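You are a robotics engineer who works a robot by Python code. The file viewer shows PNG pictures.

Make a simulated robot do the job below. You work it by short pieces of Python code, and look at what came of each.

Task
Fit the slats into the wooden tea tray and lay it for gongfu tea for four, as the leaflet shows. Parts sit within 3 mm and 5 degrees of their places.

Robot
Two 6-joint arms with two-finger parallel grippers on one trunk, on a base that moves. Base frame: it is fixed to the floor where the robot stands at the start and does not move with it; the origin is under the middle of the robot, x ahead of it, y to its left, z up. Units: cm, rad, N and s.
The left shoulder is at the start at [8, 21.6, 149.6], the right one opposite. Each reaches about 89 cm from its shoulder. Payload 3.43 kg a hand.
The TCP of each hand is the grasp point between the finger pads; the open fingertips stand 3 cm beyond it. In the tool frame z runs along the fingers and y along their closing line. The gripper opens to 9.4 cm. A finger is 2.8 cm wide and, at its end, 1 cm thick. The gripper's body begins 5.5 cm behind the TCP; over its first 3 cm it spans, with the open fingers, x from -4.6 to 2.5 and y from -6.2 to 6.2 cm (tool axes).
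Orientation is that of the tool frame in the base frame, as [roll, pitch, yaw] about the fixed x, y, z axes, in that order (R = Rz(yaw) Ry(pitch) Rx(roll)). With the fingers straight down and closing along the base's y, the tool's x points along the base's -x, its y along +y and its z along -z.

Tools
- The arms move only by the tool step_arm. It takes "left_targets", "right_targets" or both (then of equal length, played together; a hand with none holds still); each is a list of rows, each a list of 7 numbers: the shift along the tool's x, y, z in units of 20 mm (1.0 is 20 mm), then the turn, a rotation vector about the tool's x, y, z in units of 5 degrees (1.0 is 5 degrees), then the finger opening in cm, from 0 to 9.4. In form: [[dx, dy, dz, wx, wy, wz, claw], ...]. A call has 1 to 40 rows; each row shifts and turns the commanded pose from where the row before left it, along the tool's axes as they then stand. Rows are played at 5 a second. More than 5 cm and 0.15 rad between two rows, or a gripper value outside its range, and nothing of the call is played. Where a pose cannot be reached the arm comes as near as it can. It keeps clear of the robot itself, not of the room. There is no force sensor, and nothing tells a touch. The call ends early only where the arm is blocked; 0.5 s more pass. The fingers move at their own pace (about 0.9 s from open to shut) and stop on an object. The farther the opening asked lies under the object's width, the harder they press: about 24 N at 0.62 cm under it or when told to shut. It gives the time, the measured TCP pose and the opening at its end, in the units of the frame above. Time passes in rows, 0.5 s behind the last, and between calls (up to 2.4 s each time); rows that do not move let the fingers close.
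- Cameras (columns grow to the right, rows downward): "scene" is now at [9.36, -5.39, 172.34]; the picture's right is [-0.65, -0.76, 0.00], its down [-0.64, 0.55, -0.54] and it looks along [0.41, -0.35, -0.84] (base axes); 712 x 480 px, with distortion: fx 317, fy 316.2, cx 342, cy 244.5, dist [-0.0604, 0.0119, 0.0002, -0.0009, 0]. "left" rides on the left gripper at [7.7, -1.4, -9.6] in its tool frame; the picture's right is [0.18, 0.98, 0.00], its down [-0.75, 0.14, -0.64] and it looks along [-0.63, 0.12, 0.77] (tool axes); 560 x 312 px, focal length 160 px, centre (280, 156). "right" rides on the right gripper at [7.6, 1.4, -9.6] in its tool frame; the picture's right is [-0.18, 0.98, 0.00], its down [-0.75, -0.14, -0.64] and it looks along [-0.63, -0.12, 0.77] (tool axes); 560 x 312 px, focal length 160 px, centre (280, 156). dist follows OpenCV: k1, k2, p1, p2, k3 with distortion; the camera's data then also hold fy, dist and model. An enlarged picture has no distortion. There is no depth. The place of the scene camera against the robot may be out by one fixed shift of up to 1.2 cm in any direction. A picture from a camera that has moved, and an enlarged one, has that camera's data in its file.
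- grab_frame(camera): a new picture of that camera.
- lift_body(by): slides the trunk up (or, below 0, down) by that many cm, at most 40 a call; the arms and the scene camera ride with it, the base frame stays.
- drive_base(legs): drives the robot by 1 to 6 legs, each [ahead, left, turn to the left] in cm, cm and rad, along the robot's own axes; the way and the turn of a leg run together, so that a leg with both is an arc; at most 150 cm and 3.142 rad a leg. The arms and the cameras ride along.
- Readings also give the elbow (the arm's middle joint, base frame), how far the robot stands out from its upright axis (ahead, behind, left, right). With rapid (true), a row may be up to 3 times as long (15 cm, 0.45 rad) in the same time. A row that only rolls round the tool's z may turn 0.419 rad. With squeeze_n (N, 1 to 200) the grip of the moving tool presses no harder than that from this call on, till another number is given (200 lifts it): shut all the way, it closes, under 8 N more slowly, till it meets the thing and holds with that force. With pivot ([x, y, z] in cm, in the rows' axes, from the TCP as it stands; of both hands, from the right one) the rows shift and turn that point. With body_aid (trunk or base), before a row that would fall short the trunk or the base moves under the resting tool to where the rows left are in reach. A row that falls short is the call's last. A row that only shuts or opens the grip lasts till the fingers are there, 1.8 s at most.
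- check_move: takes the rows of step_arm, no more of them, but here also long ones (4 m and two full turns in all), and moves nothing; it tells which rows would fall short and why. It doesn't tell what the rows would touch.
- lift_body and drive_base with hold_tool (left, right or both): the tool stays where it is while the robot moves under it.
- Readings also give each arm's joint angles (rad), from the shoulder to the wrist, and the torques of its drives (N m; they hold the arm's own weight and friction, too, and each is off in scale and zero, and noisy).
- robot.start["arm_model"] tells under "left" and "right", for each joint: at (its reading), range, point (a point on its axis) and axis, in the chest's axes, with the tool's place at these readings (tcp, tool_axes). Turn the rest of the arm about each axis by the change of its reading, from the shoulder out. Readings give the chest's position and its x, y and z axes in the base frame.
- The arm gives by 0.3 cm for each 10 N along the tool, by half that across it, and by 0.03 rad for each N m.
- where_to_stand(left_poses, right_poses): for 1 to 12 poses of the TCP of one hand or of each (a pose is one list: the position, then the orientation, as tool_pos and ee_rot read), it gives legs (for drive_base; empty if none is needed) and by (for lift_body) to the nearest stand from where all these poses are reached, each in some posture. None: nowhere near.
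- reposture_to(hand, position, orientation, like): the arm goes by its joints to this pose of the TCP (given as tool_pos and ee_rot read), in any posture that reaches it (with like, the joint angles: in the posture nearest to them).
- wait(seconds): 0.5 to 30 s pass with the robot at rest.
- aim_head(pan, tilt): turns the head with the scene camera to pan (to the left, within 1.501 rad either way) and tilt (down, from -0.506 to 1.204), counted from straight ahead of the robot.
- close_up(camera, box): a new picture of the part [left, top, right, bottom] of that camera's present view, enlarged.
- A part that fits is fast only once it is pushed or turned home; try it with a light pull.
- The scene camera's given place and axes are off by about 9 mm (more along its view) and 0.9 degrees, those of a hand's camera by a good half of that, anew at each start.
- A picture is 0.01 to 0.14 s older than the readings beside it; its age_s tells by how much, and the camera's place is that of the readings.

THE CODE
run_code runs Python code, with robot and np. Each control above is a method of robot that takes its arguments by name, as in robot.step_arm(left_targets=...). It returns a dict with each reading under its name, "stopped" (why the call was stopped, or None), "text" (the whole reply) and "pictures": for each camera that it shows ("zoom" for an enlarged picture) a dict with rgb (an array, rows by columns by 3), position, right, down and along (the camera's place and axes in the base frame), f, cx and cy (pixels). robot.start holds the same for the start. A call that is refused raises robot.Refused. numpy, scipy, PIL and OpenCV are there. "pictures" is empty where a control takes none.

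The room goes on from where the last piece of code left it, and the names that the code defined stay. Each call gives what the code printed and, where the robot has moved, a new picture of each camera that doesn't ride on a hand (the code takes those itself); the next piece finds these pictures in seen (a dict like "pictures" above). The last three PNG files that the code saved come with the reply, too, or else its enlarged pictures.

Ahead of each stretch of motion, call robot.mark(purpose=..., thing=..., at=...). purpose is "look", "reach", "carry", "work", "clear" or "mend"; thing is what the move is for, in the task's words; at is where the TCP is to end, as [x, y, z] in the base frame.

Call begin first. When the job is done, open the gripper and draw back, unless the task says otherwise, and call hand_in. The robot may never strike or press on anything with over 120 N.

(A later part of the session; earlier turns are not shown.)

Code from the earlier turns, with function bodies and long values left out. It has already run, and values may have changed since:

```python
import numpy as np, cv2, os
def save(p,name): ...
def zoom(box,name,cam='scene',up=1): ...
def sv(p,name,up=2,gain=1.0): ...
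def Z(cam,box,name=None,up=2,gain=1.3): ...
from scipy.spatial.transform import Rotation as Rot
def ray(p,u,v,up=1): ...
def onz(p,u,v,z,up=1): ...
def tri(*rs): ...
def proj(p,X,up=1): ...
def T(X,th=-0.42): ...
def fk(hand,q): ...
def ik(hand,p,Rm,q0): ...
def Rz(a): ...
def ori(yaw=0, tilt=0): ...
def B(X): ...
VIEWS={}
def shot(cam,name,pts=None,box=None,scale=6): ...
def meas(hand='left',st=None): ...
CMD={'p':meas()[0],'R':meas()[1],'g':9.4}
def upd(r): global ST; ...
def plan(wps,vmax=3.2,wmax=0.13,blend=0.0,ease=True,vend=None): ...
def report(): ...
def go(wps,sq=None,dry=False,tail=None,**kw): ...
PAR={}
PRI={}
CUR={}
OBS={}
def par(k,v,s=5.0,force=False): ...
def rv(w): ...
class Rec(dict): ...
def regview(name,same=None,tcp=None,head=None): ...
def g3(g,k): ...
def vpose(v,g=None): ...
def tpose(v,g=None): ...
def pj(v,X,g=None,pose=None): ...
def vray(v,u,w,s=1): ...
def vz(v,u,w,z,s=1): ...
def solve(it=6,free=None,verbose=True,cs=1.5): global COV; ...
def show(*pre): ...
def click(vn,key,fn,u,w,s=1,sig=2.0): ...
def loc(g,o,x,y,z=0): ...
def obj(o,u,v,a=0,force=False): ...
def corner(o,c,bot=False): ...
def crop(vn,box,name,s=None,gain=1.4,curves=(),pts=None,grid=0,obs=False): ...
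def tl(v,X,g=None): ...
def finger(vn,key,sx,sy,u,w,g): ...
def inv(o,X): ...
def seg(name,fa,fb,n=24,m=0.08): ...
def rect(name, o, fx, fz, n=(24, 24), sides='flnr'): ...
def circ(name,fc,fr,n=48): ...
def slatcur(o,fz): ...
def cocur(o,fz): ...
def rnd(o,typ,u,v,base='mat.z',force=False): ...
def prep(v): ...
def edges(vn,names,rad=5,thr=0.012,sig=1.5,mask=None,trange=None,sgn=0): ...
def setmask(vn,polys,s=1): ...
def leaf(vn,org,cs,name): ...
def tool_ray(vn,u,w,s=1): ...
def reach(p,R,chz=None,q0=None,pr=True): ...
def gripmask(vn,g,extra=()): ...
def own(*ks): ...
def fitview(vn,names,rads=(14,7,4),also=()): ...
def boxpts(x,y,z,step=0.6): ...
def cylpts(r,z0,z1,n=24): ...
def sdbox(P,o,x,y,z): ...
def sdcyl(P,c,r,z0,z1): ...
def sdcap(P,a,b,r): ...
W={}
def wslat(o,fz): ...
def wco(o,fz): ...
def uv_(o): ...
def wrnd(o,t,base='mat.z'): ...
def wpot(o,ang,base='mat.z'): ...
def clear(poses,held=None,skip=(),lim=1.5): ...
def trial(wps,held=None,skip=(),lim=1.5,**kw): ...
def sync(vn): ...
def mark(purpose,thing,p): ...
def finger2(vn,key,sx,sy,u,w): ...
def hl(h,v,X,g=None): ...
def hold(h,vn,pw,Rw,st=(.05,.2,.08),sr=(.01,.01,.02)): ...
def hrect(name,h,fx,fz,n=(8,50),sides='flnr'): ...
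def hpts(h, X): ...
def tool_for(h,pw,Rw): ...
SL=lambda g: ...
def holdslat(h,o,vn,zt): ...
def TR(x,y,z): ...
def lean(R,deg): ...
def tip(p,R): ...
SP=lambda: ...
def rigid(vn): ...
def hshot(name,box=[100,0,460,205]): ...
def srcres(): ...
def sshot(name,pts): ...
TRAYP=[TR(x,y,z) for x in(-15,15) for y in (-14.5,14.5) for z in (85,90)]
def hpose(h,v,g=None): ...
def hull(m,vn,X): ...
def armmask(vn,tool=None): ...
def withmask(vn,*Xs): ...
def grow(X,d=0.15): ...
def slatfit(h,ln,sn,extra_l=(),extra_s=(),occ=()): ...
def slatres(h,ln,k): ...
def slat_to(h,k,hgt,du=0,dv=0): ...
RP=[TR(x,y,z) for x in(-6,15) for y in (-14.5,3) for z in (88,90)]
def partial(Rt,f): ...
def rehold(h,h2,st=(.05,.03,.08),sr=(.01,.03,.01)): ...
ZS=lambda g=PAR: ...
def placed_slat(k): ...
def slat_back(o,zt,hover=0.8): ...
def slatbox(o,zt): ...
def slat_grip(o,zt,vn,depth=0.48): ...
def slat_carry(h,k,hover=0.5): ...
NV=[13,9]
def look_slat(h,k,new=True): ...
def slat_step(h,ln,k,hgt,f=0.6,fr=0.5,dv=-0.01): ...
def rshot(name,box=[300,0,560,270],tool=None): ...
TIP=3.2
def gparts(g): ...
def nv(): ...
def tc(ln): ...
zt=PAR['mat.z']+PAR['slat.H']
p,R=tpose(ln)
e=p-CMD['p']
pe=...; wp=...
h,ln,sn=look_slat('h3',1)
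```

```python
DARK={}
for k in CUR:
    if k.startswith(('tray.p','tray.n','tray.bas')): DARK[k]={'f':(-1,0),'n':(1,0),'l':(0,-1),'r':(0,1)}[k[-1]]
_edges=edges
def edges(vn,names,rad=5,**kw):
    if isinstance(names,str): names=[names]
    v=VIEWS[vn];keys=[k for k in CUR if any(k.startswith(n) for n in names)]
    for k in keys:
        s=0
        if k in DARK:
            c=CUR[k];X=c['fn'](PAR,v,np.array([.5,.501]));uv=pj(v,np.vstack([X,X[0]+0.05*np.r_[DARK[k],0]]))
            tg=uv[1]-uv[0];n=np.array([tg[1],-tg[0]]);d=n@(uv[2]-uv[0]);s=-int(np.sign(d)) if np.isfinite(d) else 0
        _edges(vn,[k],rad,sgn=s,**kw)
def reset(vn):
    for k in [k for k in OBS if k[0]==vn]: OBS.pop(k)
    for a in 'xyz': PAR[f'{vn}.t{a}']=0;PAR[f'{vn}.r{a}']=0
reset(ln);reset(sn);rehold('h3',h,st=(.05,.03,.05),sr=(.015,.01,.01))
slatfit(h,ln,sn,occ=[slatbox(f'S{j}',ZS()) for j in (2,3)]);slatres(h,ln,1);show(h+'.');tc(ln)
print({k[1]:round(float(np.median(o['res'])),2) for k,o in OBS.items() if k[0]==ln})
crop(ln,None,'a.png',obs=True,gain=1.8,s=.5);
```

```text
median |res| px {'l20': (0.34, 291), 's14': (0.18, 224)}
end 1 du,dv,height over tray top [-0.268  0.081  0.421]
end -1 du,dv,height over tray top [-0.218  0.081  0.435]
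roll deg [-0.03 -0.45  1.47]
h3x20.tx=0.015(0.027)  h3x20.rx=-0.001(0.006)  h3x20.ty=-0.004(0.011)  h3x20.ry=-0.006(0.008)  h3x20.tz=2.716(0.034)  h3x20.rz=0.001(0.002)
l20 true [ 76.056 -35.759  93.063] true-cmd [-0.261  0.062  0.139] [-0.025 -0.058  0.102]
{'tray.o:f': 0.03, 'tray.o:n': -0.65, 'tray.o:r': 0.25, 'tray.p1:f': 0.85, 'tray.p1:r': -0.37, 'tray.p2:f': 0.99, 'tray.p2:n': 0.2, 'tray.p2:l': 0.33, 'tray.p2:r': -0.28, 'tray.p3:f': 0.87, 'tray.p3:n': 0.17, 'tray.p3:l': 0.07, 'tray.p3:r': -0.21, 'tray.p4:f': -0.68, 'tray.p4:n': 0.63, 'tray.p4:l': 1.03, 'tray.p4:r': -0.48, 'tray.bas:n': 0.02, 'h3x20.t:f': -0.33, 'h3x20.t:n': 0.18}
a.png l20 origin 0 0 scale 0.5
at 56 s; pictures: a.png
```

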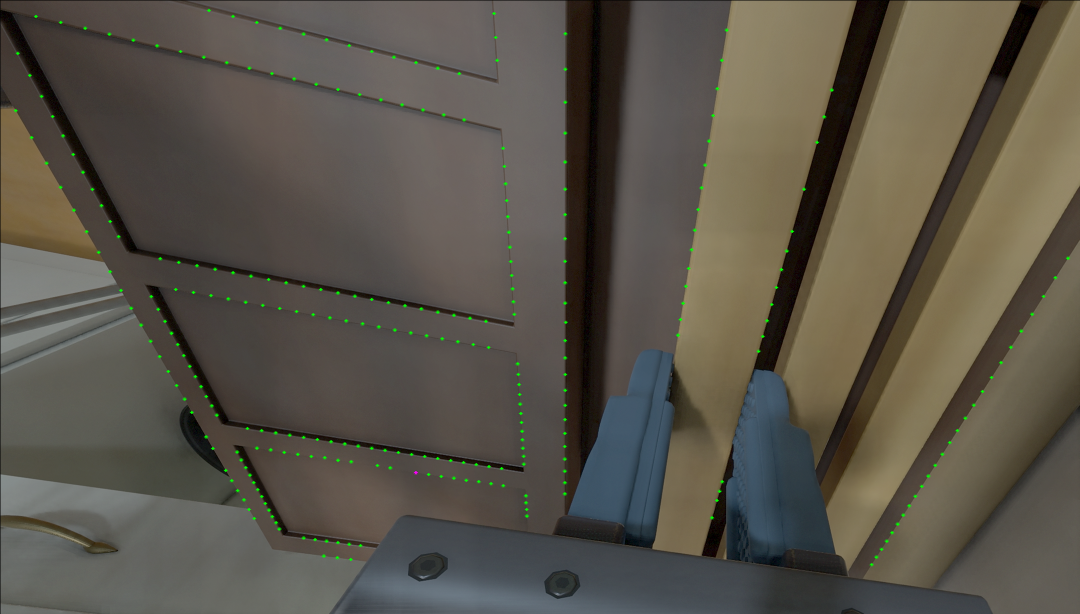

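```python
class Alias:
    def __init__(s,g,m): s.g=g;s.m=m
    def __getitem__(s,k): return s.g[s.m.get(k,k)]
EP=[0]
def epoch(o,sig=(.15,.15,.004),keep=()):
    """old observations keep a copy of the thing's pose; the live pose is free again"""
    EP[0]+=1;m={}
    for a,s in zip('uva',sig):
        k=f'{o}.{a}'
        if k in PAR: m[k]=f'{o}E{EP[0]}.{a}';PAR[m[k]]=PAR[k];PRI[m[k]]=PRI[k];PRI[k]=(PAR[k],s)
    for key,ob in OBS.items():
        if key[0] in keep: continue
        r=Rec();ob['fn'](r,VIEWS[key[0]],ob['t'])
        if r.k&set(m):
            ob['fn']=(lambda f:lambda g,v,t:f(Alias(g,m),v,t))(ob['fn']);ob.pop('keys',None)
def drop(*vs):
    for k in [k for k in OBS if k[0] in vs]: OBS.pop(k)
drop('l14','s10')
for k in [k for k in OBS if k[1].startswith('S3')]: OBS.pop(k)
epoch('tray',(.3,.15,.004),keep=(ln,sn))
TP=('tray.u','tray.v','tray.a')
def own(*ks): return lambda k:k.split('.')[0] in ks or k in ks
old=[PAR[k] for k in TP];solve(4,free=own(ln,sn,h,*TP));print(np.array([PAR[k] for k in TP])-old);slatres(h,ln,1);tc(ln)
def look_slat(h,k):
    drop(f'l{NV[0]}',f's{NV[1]}')
    NV[0]+=1;NV[1]+=1;ln,sn=f'l{NV[0]}',f's{NV[1]}'
    hshot(ln,[40,0,400,205]);sshot(sn,RP)
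    h2=h[:2]+'x'+str(NV[0]);rehold(h,h2,st=(.05,.03,.05),sr=(.015,.01,.01));hrect(h2+'.t',h2,SL,lambda g:0)
    slatfit(h2,ln,sn,occ=[slatbox(f'S{j}',ZS()) for j in range(k+1,4)])
    for kk,s in zip(TP,(.04,.04,.0015)): PRI[kk]=(PAR[kk],s)
    solve(3,free=own(ln,sn,h2,*TP),verbose=False);slatres(h2,ln,k);show(h2+'.','tray.u','tray.v','tray.a');tc(ln);print('tips over slat top',tpose(ln)[0][2]-TIP-ZS())
    return h2,ln,sn
slat_step(h,ln,1,0.16,f=0.75)
h,ln,sn=look_slat(h,1)
crop(sn,[250,100,712,400],'b.png',gain=1.8,obs=True,s=1.5);
```

```text
median |res| px {'l20': (0.32, 291), 's14': (0.16, 224)}
[0.234 0.024 0.   ]
end 1 du,dv,height over tray top [-0.271  0.08   0.417]
end -1 du,dv,height over tray top [-0.222  0.08   0.45 ]
roll deg [-0.07 -0.49  1.48]
l20 true [ 76.285 -35.735  93.065] true-cmd [-0.032  0.086  0.14 ] [-0.028 -0.076  0.116]
move [ 0.208 -0.066 -0.273] [ 0.032  0.246 -0.057]
t 56.8 stopped None tcp [ 76.517 -35.724  92.76 ] err [ 0.024  0.077 -0.031] rot err deg [ 0.013 -0.274  0.205] grip 2.33 chest [ 28.494 -35.014 144.04 ]
  q [-0.508, 0.288, 0.0, 1.491, -0.005, -1.78, -1.035] tau [-0.74, 10.24, 1.18, 7.1, -0.27, -0.09, 0.09]
median |res| px {'l21': (0.31, 289), 's15': (0.17, 224)}
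end 1 du,dv,height over tray top [-0.111  0.006  0.125]
end -1 du,dv,height over tray top [-0.045  0.006  0.157]
roll deg [-0.06 -0.87  1.53]
h3x21.tx=0.018(0.027)  h3x21.rx=-0.002(0.006)  h3x21.ty=-0.003(0.011)  h3x21.ry=-0.012(0.008)  h3x21.tz=2.715(0.034)  h3x21.rz=0.001(0.002)
tray.u=71.871(0.032)
tray.v=-35.869(0.032)
tray.a=0.024(0.001)
l21 true [ 76.451 -35.783  92.775] true-cmd [-0.042  0.018 -0.017] [-0.012 -0.298  0.099]
tips over slat top 0.37672327300019504
b.png s15 origin 250 100 scale 1.5
at 57 s; pictures: scene, b.png
```

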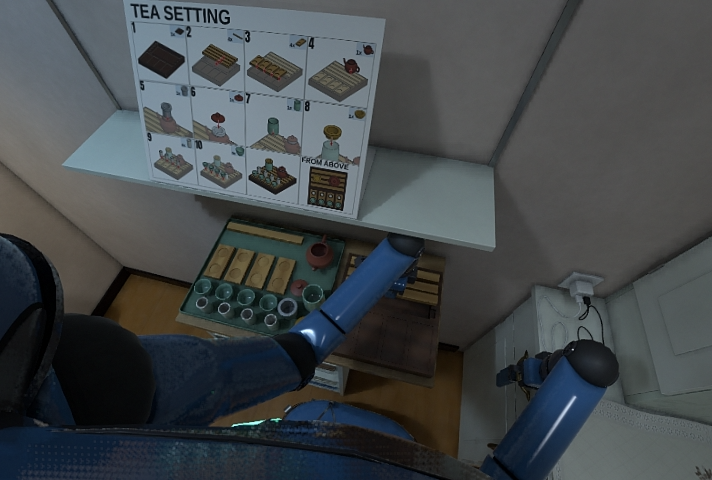

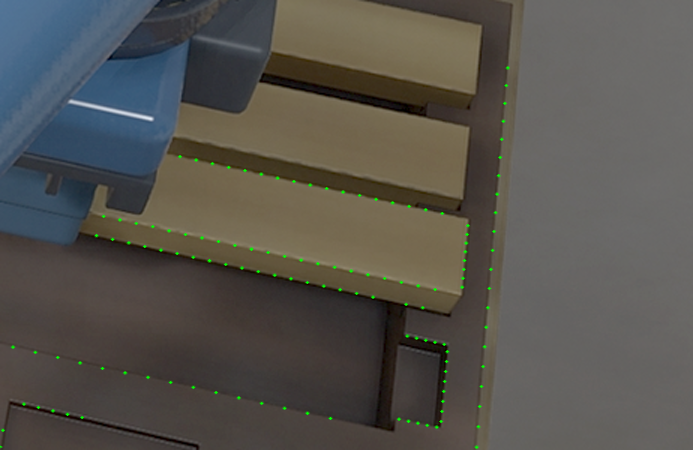

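```python
p0=CMD['p'].copy();Rn=Rz(np.radians(-0.1))@CMD['R']
go([(p0+[0.065,0,-0.04],Rn),(p0+[0.065,0,-0.29],Rn)],vmax=0.13)
h,ln,sn=look_slat(h,1)
crop(sn,[250,100,712,400],'b.png',gain=1.8,obs=True,s=1.5);
```

```text
t 57.9 stopped None tcp [ 76.576 -35.709  92.55 ] err [0.018 0.092 0.049] rot err deg [ 0.059  0.139 -0.094] grip 2.33 chest [ 28.493 -35.037 144.04 ]
  q [-0.504, 0.291, 0.0, 1.475, -0.002, -1.773, -1.044] tau [-0.96, 10.57, 0.61, 5.94, -0.22, -0.27, 0.01]
median |res| px {'l22': (0.29, 282), 's16': (0.17, 227)}
end 1 du,dv,height over tray top [ 0.033  0.028 -0.2  ]
end -1 du,dv,height over tray top [-0.044  0.028 -0.108]
roll deg [-0.2  -0.78  1.19]
h3x22.tx=0.016(0.027)  h3x22.rx=-0.004(0.006)  h3x22.ty=-0.004(0.011)  h3x22.ry=-0.016(0.008)  h3x22.tz=2.714(0.034)  h3x22.rz=0.001(0.002)
tray.u=71.874(0.032)
tray.v=-35.843(0.032)
tray.a=0.024(0.001)
l22 true [ 76.545 -35.724  92.478] true-cmd [-0.014  0.077 -0.024] [-0.066  0.013 -0.147]
tips over slat top 0.07988233713989246
b.png s16 origin 250 100 scale 1.5
at 58 s; pictures: scene, b.png
```

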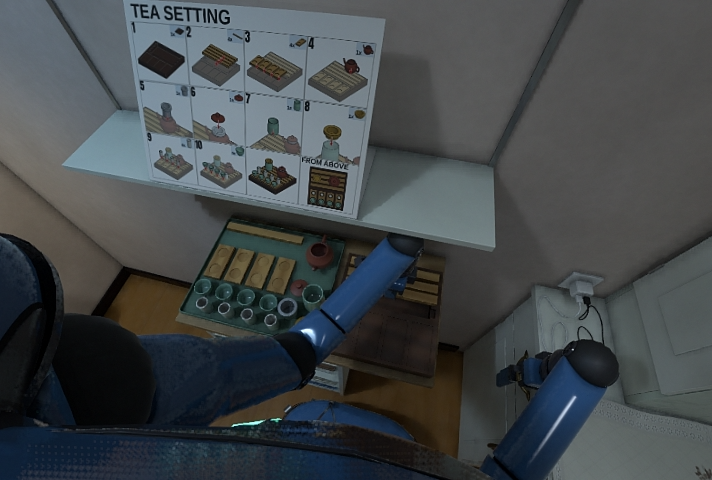

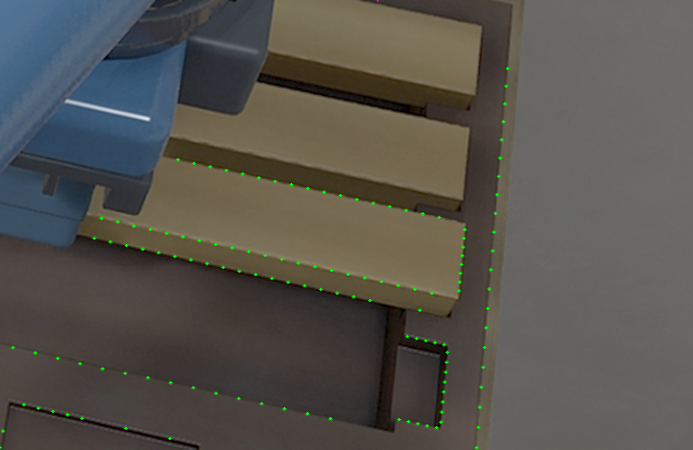

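```python
def grip(g,sq=None):
    a={'squeeze_n':sq} if sq else {}
    r=robot.step_arm(left_targets=[[0,0,0,0,0,0,g]],**a);upd(r);CMD['g']=g;report()
mark('clear','slat',CMD['p']+[0,0,1.5]);grip(3.0);placed_slat(1)
v=shot('right','r1',box=[400,160,560,250]);crop('r1',None,'a.png',gain=1.8,s=1.1);
wp,pe=slat_back('sF0',PAR['mat.z']+PAR['slat.H'],hover=1.0);wp[0]=(CMD['p']+[0,0,1.0],CMD['R'],3.0);trial(wp,blend=4,vmax=4,lim=1.6)
```

```text
t 58.6 stopped None tcp [ 76.598 -35.71   92.52 ] err [0.04  0.091 0.019] rot err deg [ 0.059  0.139 -0.094] grip 3.05 chest [ 28.476 -35.023 144.04 ]
  q [-0.504, 0.293, 0.0, 1.473, -0.002, -1.772, -1.045] tau [-0.28, 9.76, 1.13, 6.26, -0.07, -0.14, 0.11]
a.png r1 origin 0 0 scale 1.1
20 rows; ik err 0.0 q5 min -1.8 q6 -1.91 -1.04 q4 0.09 | {'fingers-S2': (0.8, 0), 'fingers-S1': (0.85, 0), 'forearm-shelf': (1.58, 4), 'body-wall': (0.74, 19), 'fingers-sF0': (0.85, 19), 'forearm-wall': (1.34, 19), 'wrist-wall': (1.54, 19)}
every row is in reach
at 59 s; pictures: scene, a.png
```

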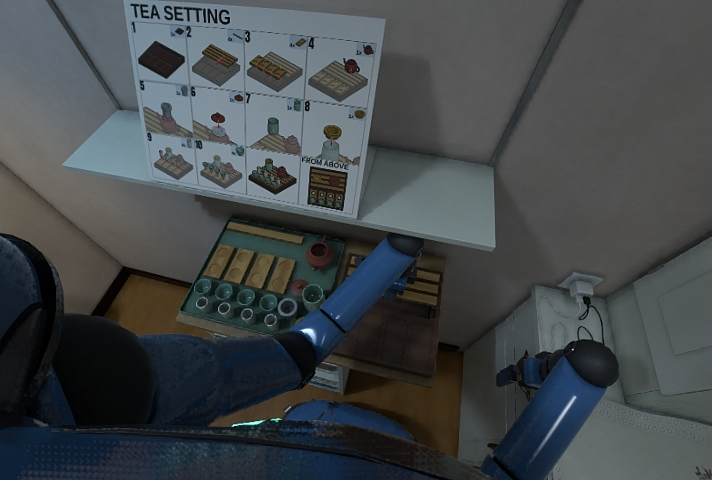

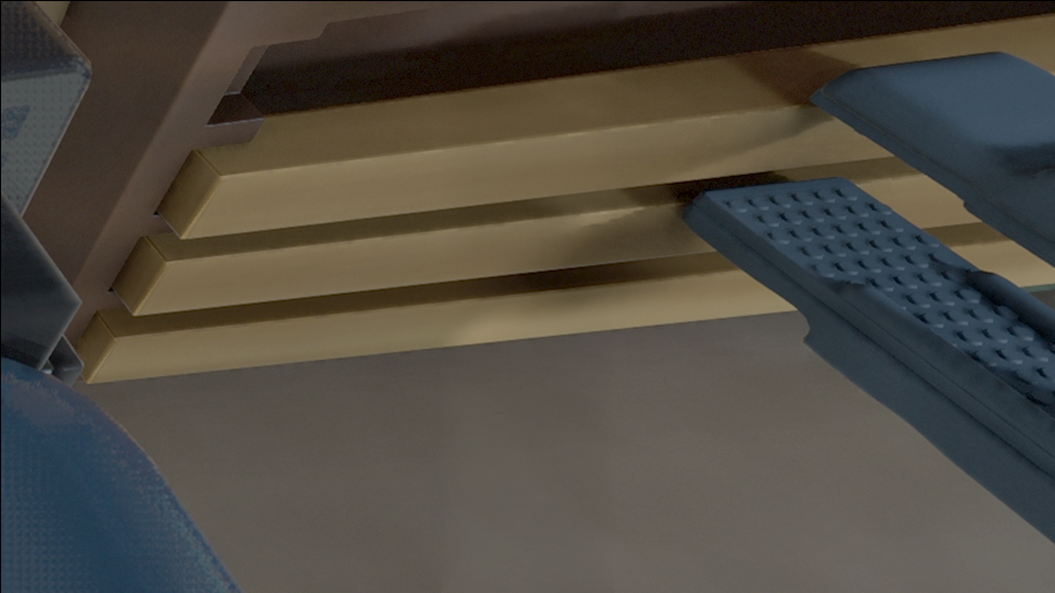

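```python
drop(ln,sn)
mark('reach','slat',pe-[0,0,1.2]);go(wp,blend=4,vmax=4)
ln=nv();hshot(ln,[60,0,400,205]);fitview(ln,['c2','c3','c4','b','sF0']);tc(ln)
zt=PAR['mat.z']+PAR['slat.H'];p,R=tpose(ln);e=p-CMD['p']
if np.abs(e[:2]).max()<0.3:
    slat_grip('sF0',zt,ln,depth=0.26)
    ln=nv();hshot(ln,[60,0,400,205]);fitview(ln,['c2','c3','c4','b']);tc(ln)
    holdslat('h4','sF0',ln,zt);PRI['h4.tx']=(PAR['h4.tx'],0.05)
def tray_check(name,slats,tool=None,extra=(),pts=None):
    sshot(name,pts or TRAYP);armmask(name,tool)
    for kk,s in zip(TP,(.1,.1,.003)): PRI[kk]=(PAR[kk],s)
    for rad in (6,3): edges(name,['tray.o:n','tray.o:r','tray.o:l','tray.o:f','tray.p',*extra],rad);solve(3,free=own(name,*TP),verbose=False)
    show('tray.u','tray.v','tray.a')
    for k in slats:
        placed_slat(k)
        for rad in (4,2): edges(name,[f'S{k}.t'],rad);solve(3,free=own(f'S{k}'),verbose=False)
        print('slat',k,(inv('tray',[PAR[f'S{k}.u'],PAR[f'S{k}.v'],0])-[PAR['tray.n0']+k*PAR['tray.np'],0,0])[:2],round(np.degrees(PAR[f'S{k}.a']-PAR['tray.a']),2))
tray_check('st1',[1,2,3],ln,extra=['tray.nL1','tray.nR1','a4','inf','str','jug','lid','pot'])
crop('st1',None,'a.png',obs=True,gain=1.7);drop('st1')
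sync(ln);wp,pe=slat_carry('h4',0,0.3);trial(wp,hpts('h4',SP()),blend=3,vmax=3.6,lim=1.6)
```

```text
t 63.0 stopped None tcp [87.181  5.508 90.71 ] err [ 0.151  0.011 -0.086] rot err deg [-0.115  0.032 -0.343] grip 3.05 chest [ 28.499 -35.001 144.04 ]
  q [0.363, 0.562, 0.0, 0.995, 0.003, -1.559, -1.916] tau [0.15, 12.37, 0.5, 6.37, -0.11, -0.15, -0.06]
median |res| px {'l23': (0.34, 428)}
l23 true [87.212  5.467 90.667] true-cmd [ 0.182 -0.03  -0.129] [-0.245  0.032 -0.401]
t 64.7 stopped None tcp [87.002  5.516 89.62 ] err [-0.027  0.019  0.084] rot err deg [0.339 0.214 0.116] grip 2.33 chest [ 28.49  -35.005 144.04 ]
  q [0.361, 0.56, 0.0, 0.965, -0.005, -1.524, -1.904] tau [0.18, 12.82, 0.51, 5.5, -0.11, -0.21, 0.09]
median |res| px {'l24': (0.27, 335)}
l24 true [87.046  5.464 89.626] true-cmd [ 0.016 -0.033  0.09 ] [0.288 0.093 0.083]
h4.tx=0.019(0.030)  h4.rx=-0.000(0.004)  h4.ty=-0.008(0.009)  h4.ry=0.001(0.010)  h4.tz=2.843(0.045)  h4.rz=-0.001(0.002)
tray.u=71.844(0.024)
tray.v=-35.916(0.012)
tray.a=0.023(0.001)
slat 1 [0.003 0.041] -0.25
slat 2 [-0.063  0.053] -0.02
slat 3 [ 0.043 -0.038] -0.01
a.png st1 origin 0 0 scale 1.2063
31 rows; ik err 0.0 q5 min -1.84 q6 -1.96 -0.97 q4 0.17 | {'body-wall': (0.7, 0), 'wrist-wall': (1.49, 0), 'forearm-wall': (1.29, 0), 'held-mat': (0.86, 0), 'forearm-shelf': (1.49, 7), 'held-S1': (0.95, 30), 'held-tray': (0.3, 30), 'fingers-S1': (0.7, 30), 'fingers-tray': (1.48, 30)}
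every row is in reach
at 65 s; pictures: scene, a.png
```

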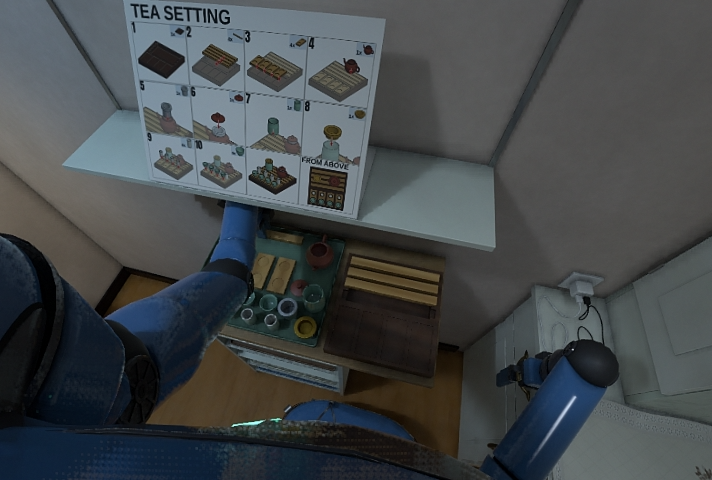

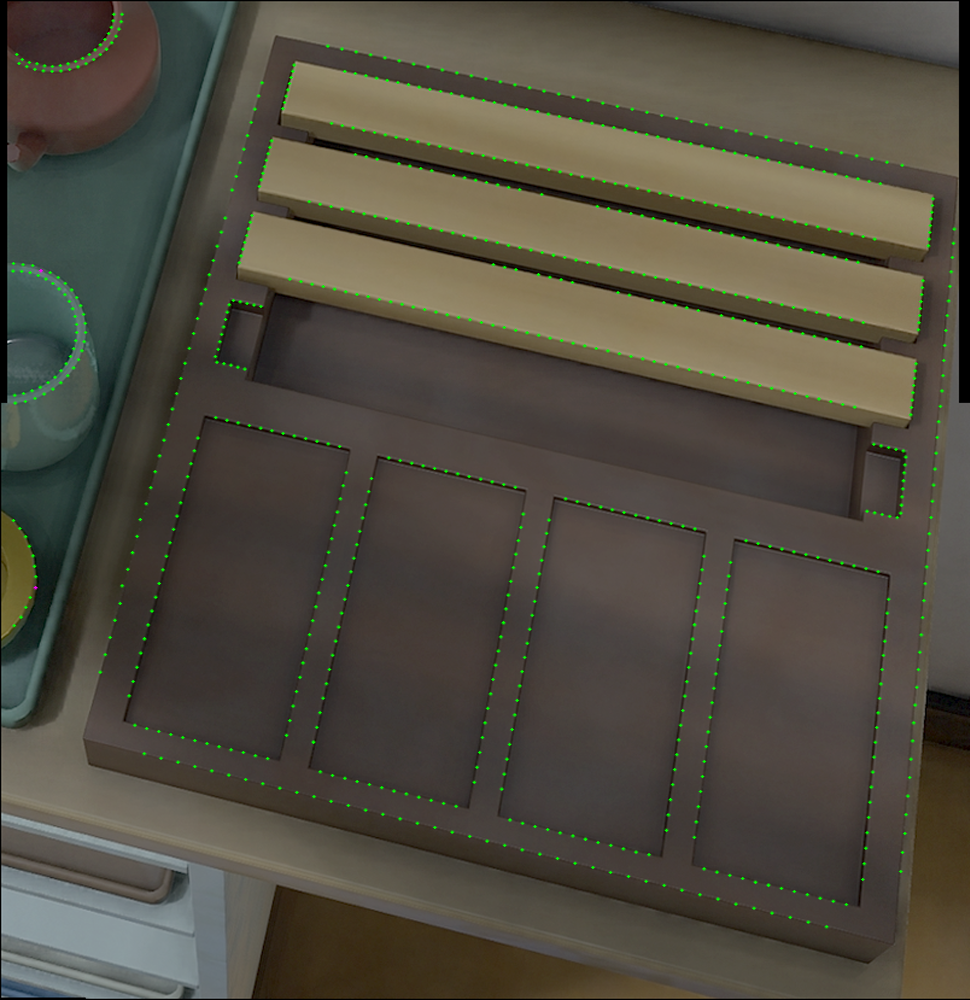

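```python
mark('carry','slat',pe-[0,0,0.6]);go(wp,blend=3,vmax=3.6)
NV[0]+=1
h,ln,sn=look_slat('h4',0)
crop(sn,[250,130,712,430],'b.png',gain=1.8,obs=True,s=1.5);
```

```text
t 71.2 stopped None tcp [ 73.119 -35.938  93.21 ] err [-0.018 -0.018  0.148] rot err deg [ 0.037  0.269 -0.01 ] grip 2.32 chest [ 28.507 -35.019 144.04 ]
  q [-0.546, 0.213, 0.0, 1.607, -0.002, -1.826, -0.998] tau [-0.32, 8.85, 0.69, 6.73, -0.18, -0.02, -0.01]
median |res| px {'l26': (0.39, 238), 's17': (0.14, 183)}
end 1 du,dv,height over tray top [-0.026 -0.03   0.375]
end -1 du,dv,height over tray top [ 0.006 -0.03   0.384]
roll deg [-0.02 -0.4   1.4 ]
h4x26.tx=0.020(0.030)  h4x26.rx=0.000(0.009)  h4x26.ty=-0.008(0.013)  h4x26.ry=-0.009(0.008)  h4x26.tz=2.832(0.044)  h4x26.rz=0.002(0.003)
tray.u=71.855(0.032)
tray.v=-35.922(0.032)
tray.a=0.023(0.001)
l26 true [ 73.136 -35.954  93.13 ] true-cmd [-0.001 -0.034  0.068] [-0.058  0.168 -0.071]
tips over slat top 0.7319092743452984
b.png s17 origin 250 130 scale 1.5
at 71 s; pictures: scene, b.png
```

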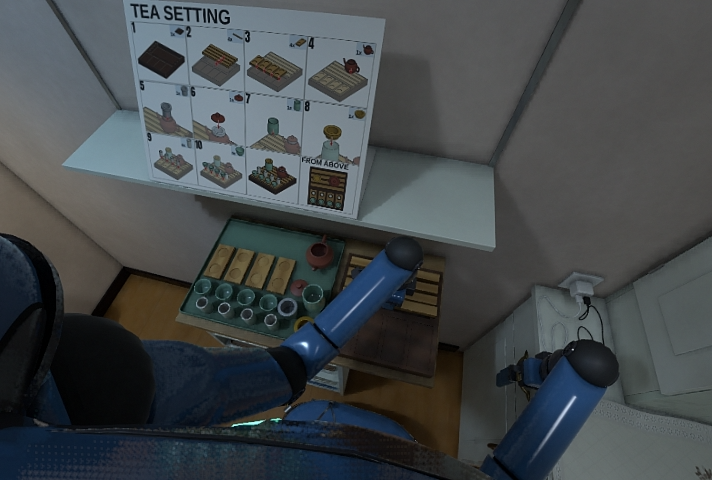

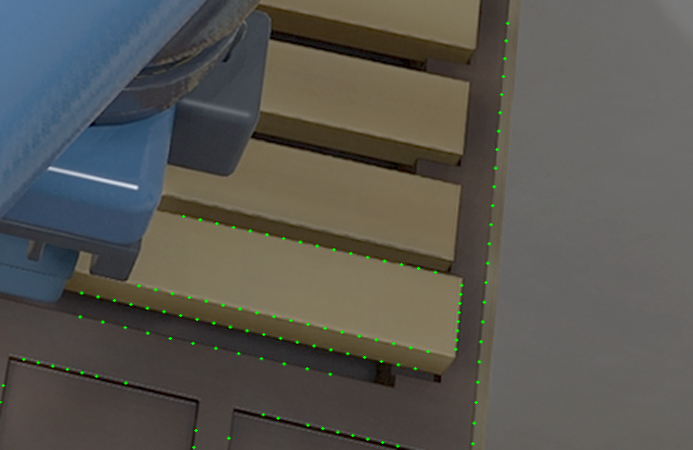

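```python
sync(ln);go([(CMD['p']+[0,0.005,-0.57],CMD['R'])],vmax=0.2)
h,ln,sn=look_slat(h,0)
crop(sn,[250,130,712,430],'b.png',gain=1.8,obs=True,s=1.5);
```

```text
t 72.3 stopped None tcp [ 73.089 -35.919  92.53 ] err [-0.047  0.03  -0.03 ] rot err deg [ 0.099 -0.071 -0.055] grip 2.32 chest [ 28.498 -35.024 144.04 ]
  q [-0.546, 0.208, 0.0, 1.595, -0.003, -1.806, -0.998] tau [-0.39, 9.66, 1.14, 5.8, -0.11, -0.07, 0.09]
median |res| px {'l27': (0.41, 234), 's18': (0.16, 170)}
end 1 du,dv,height over tray top [-0.059  0.011 -0.201]
end -1 du,dv,height over tray top [-0.021  0.011 -0.216]
roll deg [ 0.05 -1.07  1.41]
h4x27.tx=0.020(0.031)  h4x27.rx=0.002(0.010)  h4x27.ty=-0.010(0.014)  h4x27.ry=-0.018(0.008)  h4x27.tz=2.819(0.045)  h4x27.rz=0.002(0.003)
tray.u=71.867(0.032)
tray.v=-35.910(0.032)
tray.a=0.023(0.001)
l27 true [ 73.093 -35.902  92.529] true-cmd [-0.043  0.047 -0.031] [-0.044 -0.153 -0.025]
tips over slat top 0.13137836290496807
b.png s18 origin 250 130 scale 1.5
at 72 s; pictures: scene, b.png
```

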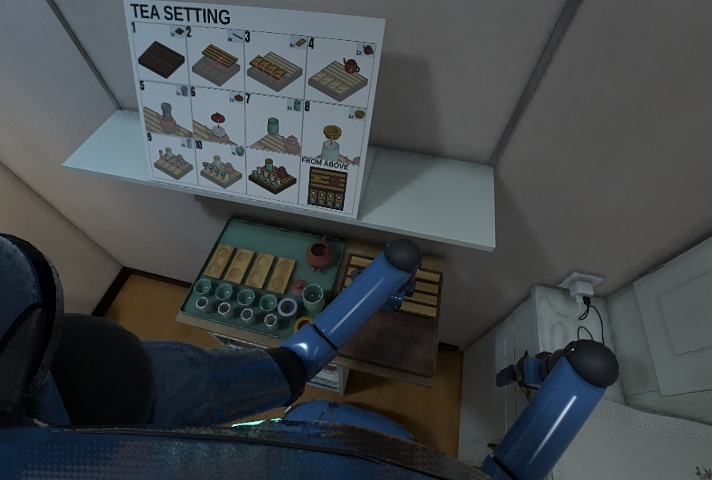

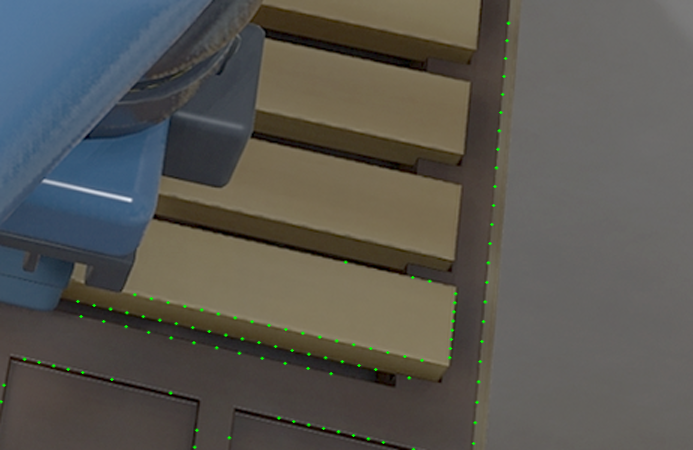

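```python
mark('clear','slat',CMD['p']+[0,0,1.5]);grip(3.0);placed_slat(0);drop(ln,sn)
v=shot('right','r1',box=[400,150,560,245]);crop('r1',None,'a.png',gain=1.8,s=1.1)
show('c1.','c2.','c3.','c4.','co.')
def co_reach(o,hover=0.7):
    p0,R0=CMD['p'],CMD['R'];RC=ori(np.degrees(PAR[o+'.a']));zt=PAR['mat.z']+PAR['co.H']
    pe=np.array([PAR[o+'.u'],PAR[o+'.v'],zt+TIP+hover]);return pe,RC
pe,RC=co_reach('c4');GC=5.53
wp=[(CMD['p']+[-0.3,0,1.2],CMD['R'],3.0),(tip((70,-27,93.2),lean(ori(-60),10)),lean(ori(-60),10),4.2),(tip((70.5,-12,93.6),lean(ori(-15),10)),lean(ori(-15),10),GC),(pe+[-0.8,-0.4,2.2],RC,GC),(pe,RC,GC)]
trial(wp,blend=4,vmax=4,lim=2)
```

```text
t 73.0 stopped None tcp [ 73.25  -36.011  92.6  ] err [ 0.115 -0.062  0.04 ] rot err deg [-0.071 -0.132  0.117] grip 3.05 chest [ 28.476 -35.023 144.04 ]
  q [-0.546, 0.209, 0.0, 1.593, -0.003, -1.808, -0.998] tau [-0.41, 8.96, 0.77, 5.74, -0.17, -0.05, 0.03]
a.png r1 origin 0 0 scale 1.1
c1.u=74.212  c1.v=14.613  c1.a=0.023
c2.u=74.361  c2.v=8.110  c2.a=0.024
c3.u=74.518  c3.v=1.606  c3.a=0.023
c4.u=74.670  c4.v=-4.893  c4.a=0.023
co.L=5.446  co.W=2.544  co.H=1.311  co.r=1.652  co.e=2.798  co.e2=2.805  co.i=0.044
23 rows; ik err 0.0 q5 min -1.84 q6 -1.0 -0.2 q4 0.07 | {'fingers-tray': (1.75, 0), 'fingers-S1': (0.92, 0), 'fingers-S0': (0.93, 0), 'fingers-jug': (0.35, 15), 'forearm-shelf': (1.99, 16), 'fingers-lid': (0.81, 22), 'fingers-c3': (0.72, 22), 'fingers-c4': (0.72, 22)}
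every row is in reach
at 73 s; pictures: scene, a.png
```

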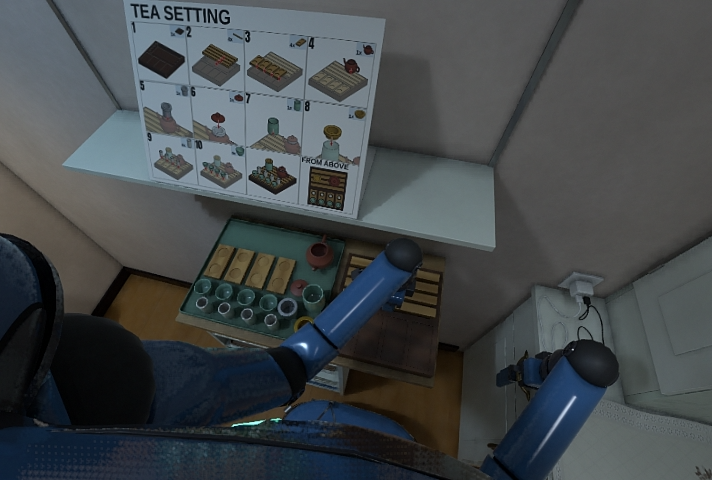

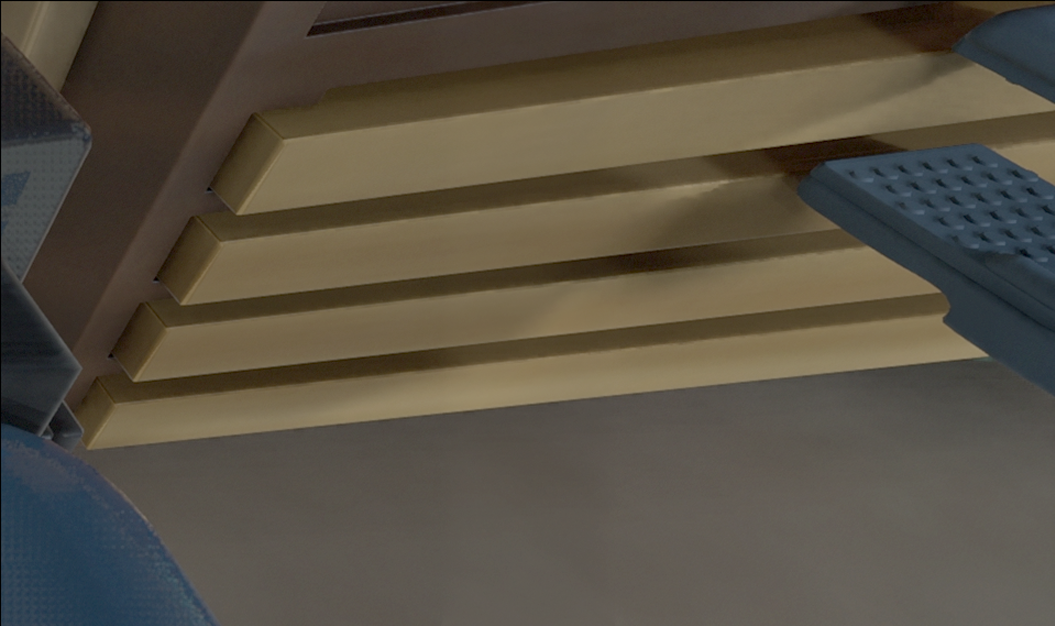

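```python
pe=pe+[0.5,0.01,0]
wp=[(CMD['p']+[-0.3,0,1.2],CMD['R'],3.0),(tip((70,-26,94.0),lean(ori(-58),10)),lean(ori(-58),10),4.2),(tip((70.5,-9,94.4),lean(ori(-12),10)),lean(ori(-12),10),GC),(pe+[-0.4,0,2.0],RC,GC),(pe,RC,GC)]
trial(wp,blend=4,vmax=4,lim=2)
mark('reach','coaster',pe-[0,0,1.5]);go(wp,blend=4,vmax=4)
ln=nv();hshot(ln,[60,0,500,205]);fitview(ln,['c2','c3','c4','b3','b4','lid','pot']);tc(ln)
crop(ln,None,'a.png',obs=True,gain=1.6);
```

```text
24 rows; ik err 0.0 q5 min -1.85 q6 -1.0 -0.2 q4 0.06 | {'fingers-tray': (1.74, 0), 'fingers-S1': (0.91, 0), 'fingers-S0': (0.92, 0), 'forearm-shelf': (1.52, 17), 'wrist-shelf': (1.72, 17), 'fingers-jug': (1.61, 15), 'fingers-c3': (0.72, 23), 'fingers-c4': (0.72, 23), 'fingers-lid': (0.83, 23)}
every row is in reach
t 78.1 stopped None tcp [75.11  -4.713 90.45 ] err [-0.06   0.17  -0.009] rot err deg [ 0.097 -0.227  0.006] grip 5.52 chest [ 28.481 -35.009 144.04 ]
  q [0.227, 0.108, 0.0, 1.658, -0.002, -1.761, -0.201] tau [-0.2, 8.13, 1.12, 6.85, -0.15, -0.08, 0.06]
median |res| px {'l28': (0.38, 485)}
l28 true [75.053 -4.778 90.397] true-cmd [-0.117  0.105 -0.061] [ 0.087 -0.279  0.012]
a.png l28 origin 0 0 scale 0.5305
at 78 s; pictures: scene, a.png
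```

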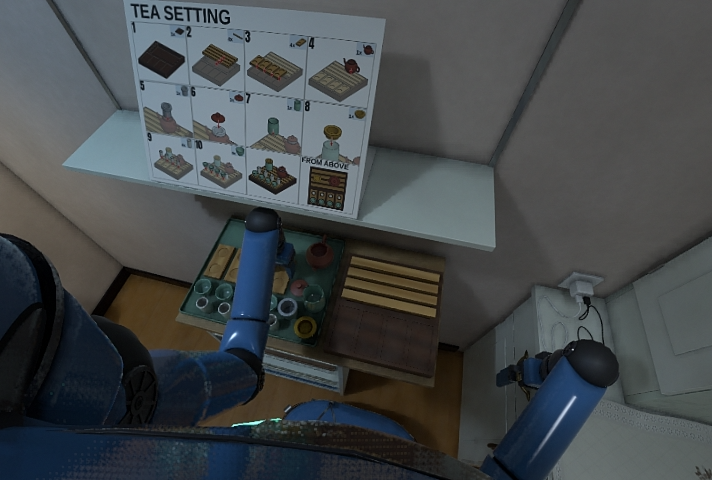

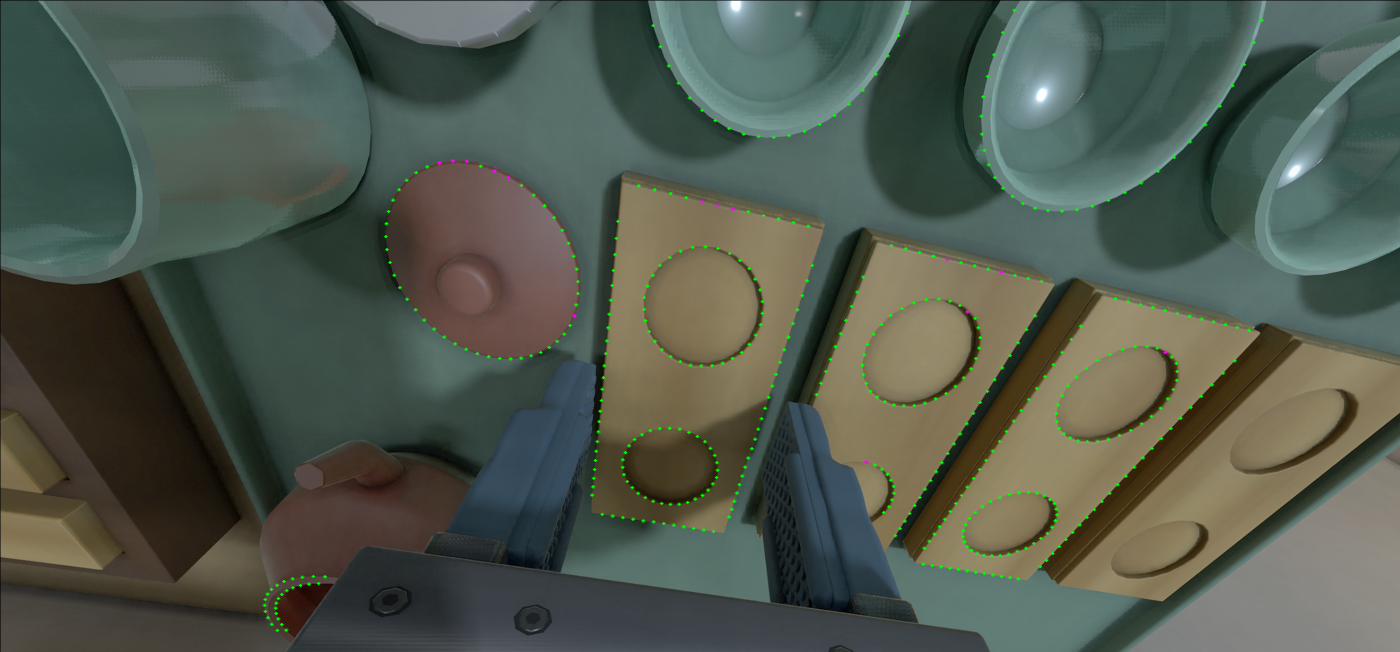

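```python
CO=lambda g:(-g['co.L'],g['co.L'],-g['co.W'],g['co.W'])
CP=lambda:boxpts((-PAR['co.L']-.04,PAR['co.L']+.04),(-PAR['co.W']-.04,PAR['co.W']+.04),(-PAR['co.H'],0))
def hcirc(name,h,c,fr,n=40): circ(name,lambda g,v:hl(h,v,c(g),g)[0],fr,n)
def hcirc(name,h,c,fr,n=40):
    def fn(g,v,t):
        t=np.asarray(t)*2*np.pi*(n-1)/n;return hl(h,v,np.array(c(g))+fr(g)*np.stack([np.cos(t),np.sin(t),0*t],1),g)
    CUR[name]=dict(fn=fn,n=n)
def cohcur(h):
    hrect(h+'.t',h,CO,lambda g:0,n=(20,12));hcirc(h+'.rf',h,lambda g:[g['co.e'],0,0],lambda g:g['co.r']);hcirc(h+'.rn',h,lambda g:[-g['co.e2'],0,0],lambda g:g['co.r'])
def co_grip(o,vn,du=0.0,depth=0.8):
    sync(vn);RC=ori(np.degrees(PAR[o+'.a']));pg=loc(PAR,o,du,0,PAR['mat.z']+PAR['co.H']+TIP-depth);pg[:2]=CMD['p'][:2]+0.8*(pg[:2]-CMD['p'][:2]);RC=partial(RC,.6)
    go([(pg+[0,0,depth+0.25],RC),(pg,RC)],vmax=0.5,blend=0.2)
def holdco(h,o,vn):
    hold(h,vn,loc(PAR,o,0,0,PAR['mat.z']+PAR['co.H']),Rz(PAR[o+'.a']),st=(.1,.2,.05),sr=(.005,.005,.02));cohcur(h)
    for rad in (10,5,3): edges(vn,[h+'.r'] if rad>5 else [h+'.'],rad);solve(3,free=own(h),verbose=rad==3)
    show(h+'.');W.pop(o,None)
co_grip('c4',ln,0.5)
if abs(meas()[0][2]-CMD['p'][2])<0.25:
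    grip(4.75)
    ln=nv();hshot(ln,[100,0,460,205]);fitview(ln,['c2','c3','b3','b4','lid']);tc(ln);holdco('k4','c4',ln)
    crop(ln,None,'a.png',obs=True,gain=1.6,s=.5);
```

```text
t 79.2 stopped None tcp [75.202 -4.945 89.04 ] err [ 0.056 -0.085  0.081] rot err deg [ 0.179 -0.227  0.002] grip 5.52 chest [ 28.472 -35.013 144.04 ]
  q [0.223, 0.106, 0.0, 1.614, -0.002, -1.716, -0.197] tau [-0.4, 7.92, 0.7, 5.73, -0.1, -0.03, 0.11]
t 80.2 stopped None tcp [75.234 -4.942 89.02 ] err [ 0.087 -0.082  0.061] rot err deg [-0.079  0.512  0.116] grip 5.12 chest [ 28.49  -35.005 144.04 ]
  q [0.223, 0.112, 0.0, 1.607, -0.002, -1.723, -0.197] tau [-0.23, 8.26, 0.08, 6.42, -0.08, -0.2, 0.11]
median |res| px {'l29': (0.4, 315)}
l29 true [75.168 -4.92  88.941] true-cmd [ 0.021 -0.06  -0.018] [-0.067  0.367  0.025]
median |res| px {'l29': (0.47, 125)}
k4.tx=0.476(0.009)  k4.rx=0.000(0.004)  k4.ty=-0.003(0.005)  k4.ry=0.001(0.003)  k4.tz=2.352(0.018)  k4.rz=0.001(0.002)
a.png l29 origin 0 0 scale 0.5
at 80 s; pictures: scene, a.png
```

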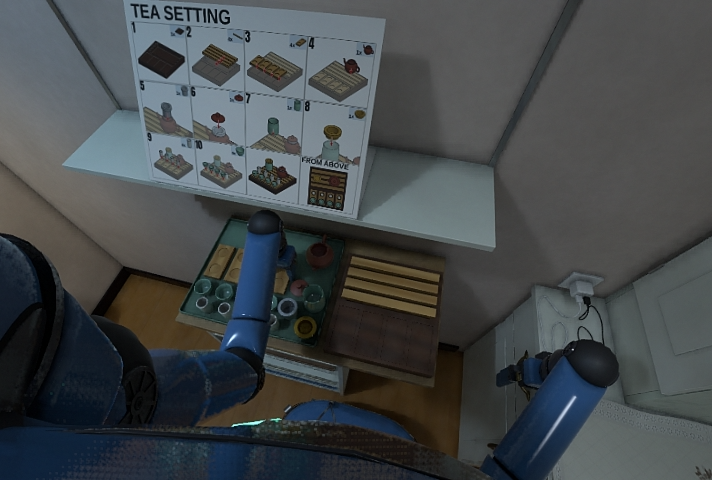

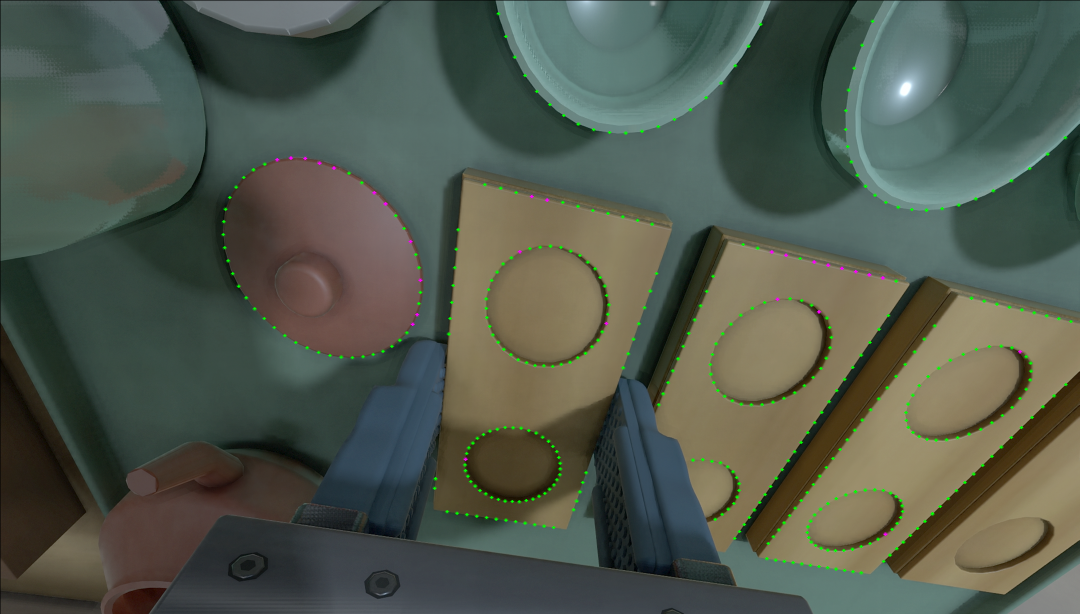

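```python
def pocket(i,du=0,dv=0,z=0): return TR((PAR['tray.p0']+PAR['tray.p1'])/2+du,(2.5-i)*PAR['tray.pp']+dv,PAR['tray.z']+z)
def co_to(h,i,hgt,dv=0): return tool_for(h,pocket(i,0,dv,PAR['co.H']+hgt),Rz(PAR['tray.a']))
def co_carry(h,i,hover,dv=0,ln_=8,zc=94.6):
    p0,R0=CMD['p'],CMD['R'];pe,Re=co_to(h,i,hover,dv);RL=lean(Re,ln_)
    w=[(p0+[0,0,3.0],R0),(tip((69.3,min(p0[1]-1.5,-2),zc-0.6),RL),RL),(tip((67,-12,zc),RL),RL),(tip((66,-23,zc),RL),RL)]
    return w+[(pe+[0,0.3 if i<2 else 1.0,2.4],Re),(pe+[0,0,0.8],Re),(pe,Re)],pe
sync(ln);wp,pe=co_carry('k4',4,0.35,dv=-0.05);trial(wp,hpts('k4',CP()),blend=4,vmax=3.8,lim=2)
```

```text
23 rows; ik err 0.0 q5 min -1.91 q6 -0.2 0.87 q4 0.05 | {'fingers-mat': (1.36, 0), 'held-mat': (0.9, 0), 'fingers-c3': (0.58, 0), 'held-c3': (1.37, 0), 'held-b4': (1.0, 2), 'fingers-lid': (0.51, 0), 'held-lid': (0.89, 0), 'held-inf': (0.89, 3), 'forearm-shelf': (1.86, 4), 'held-tray': (0.35, 22), 'fingers-tray': (0.8, 22)}
every row is in reach
at 80 s; pictures: scene
```

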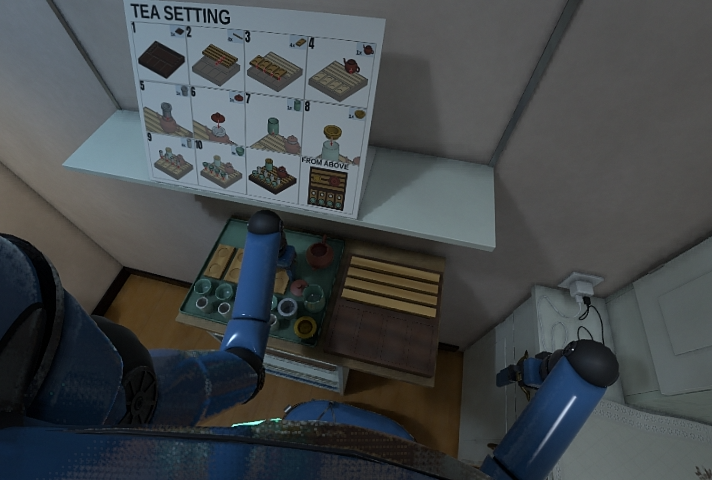

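```python
def co_carry(h,i,hover,dv=0,ln_=8,zc=94.6):
    p0,R0=CMD['p'],CMD['R'];pe,Re=co_to(h,i,hover,dv);RL=lean(Re,ln_)
    w=[(p0+[-0.2,0,4.6],R0)]
    if p0[1]<0: w+=[(tip((69.5,-7,zc-0.2),RL),RL),(tip((67,-13,zc),RL),RL)]
    else: w+=[(tip((69,-7,zc),RL),RL)]
    return w+[(tip((66,-22,zc),RL),RL),(pe+[0,0.2 if i<2 else 1.0,2.4 if i>1 else 3.5],Re),(pe+[0,0,0.8],Re),(pe,Re)],pe
wp,pe=co_carry('k4',4,0.35,dv=-0.05);trial(wp,hpts('k4',CP()),blend=3.5,vmax=3.8,lim=2)
mark('carry','coaster',pe-[0,0,0.6]);go(wp,blend=3.5,vmax=3.8)
def cobox(o,zt): X=grow(CP(),.1);return loc(PAR,o,X[:,0],X[:,1],X[:,2]+zt)
ZC=lambda g=PAR:g['tray.z']-g['tray.pd']+g['co.H']
PLACED=[]
def look_co(h,i,dv=0,box=[60,0,500,205]):
    ln=nv();hshot(ln,box);h2=h[:2]+'x'+ln;rehold(h,h2,st=(.05,.03,.05),sr=(.02,.02,.01));cohcur(h2)
    occ=[cobox(o,ZC()) for o in PLACED]+[slatbox(f'S{j}',ZS()) for j in range(4)]
    for rad in (14,7,4):
        X=hl(h2,ln,grow(CP(),.1));edges(ln,['tray.o','tray.p'],rad,mask=withmask(ln,X,*occ),thr=0.008);edges(ln,['S0.t:n','S0.t:f']+[o+'.r' for o in PLACED],min(rad,7),mask=withmask(ln,X),sig=3)
        solve(3,free=own(ln),verbose=False,cs=max(1.5,rad/3))
    for kk,s in zip(TP,(.04,.04,.0015)): PRI[kk]=(PAR[kk],s)
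    for rad in (6,3): edges(ln,[h2+'.r'] if rad>5 else [h2+'.'],rad);solve(3,free=own(ln,h2),verbose=rad==3)
    c=inv('tray',pocket(i,0,dv))
    for x in (1,-1): print('end',x,'du,dv,height over tray top',(inv('tray',hl(h2,ln,[x*PAR['co.L'],0,-PAR['co.H']])[0])-c-[x*PAR['co.L'],0,0]).round(3))
    print('rot',np.degrees(Rot.from_matrix(hpose(h2,ln)[1]@Rz(-PAR['tray.a'])).as_rotvec()).round(2));tc(ln)
    return h2,ln
h,ln=look_co('k4',4)
crop(ln,None,'a.png',obs=True,gain=1.8);
```

```text
23 rows; ik err 0.0 q5 min -1.91 q6 -0.2 0.87 q4 0.05 | {'fingers-mat': (1.34, 0), 'held-mat': (0.88, 0), 'fingers-c3': (0.58, 0), 'held-c3': (1.37, 0), 'held-b4': (1.44, 1), 'fingers-lid': (0.48, 0), 'held-lid': (0.89, 0), 'wrist-shelf': (1.17, 4), 'forearm-shelf': (0.97, 4), 'held-inf': (1.68, 3), 'held-tray': (0.35, 22), 'fingers-tray': (0.8, 22)}
every row is in reach
t 85.1 stopped None tcp [ 64.839 -45.649  92.51 ] err [-0.003  0.077  0.129] rot err deg [ 0.026 -0.414  0.164] grip 5.12 chest [ 28.489 -35.028 144.04 ]
  q [-0.845, 0.206, 0.0, 1.595, -0.002, -1.798, 0.873] tau [-0.02, 8.98, 1.37, 6.78, 0.01, 0.0, 0.15]
median |res| px {'l30': (0.46, 392)}
end 1 du,dv,height over tray top [ 0.057 -0.102  0.496]
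end -1 du,dv,height over tray top [ 0.058 -0.137  0.425]
rot [-0.14 -0.38  0.18]
l30 true [ 64.878 -45.788  92.473] true-cmd [ 0.037 -0.062  0.092] [-0.038 -0.47   0.183]
a.png l30 origin 0 0 scale 0.5305
at 85 s; pictures: scene, a.png
```

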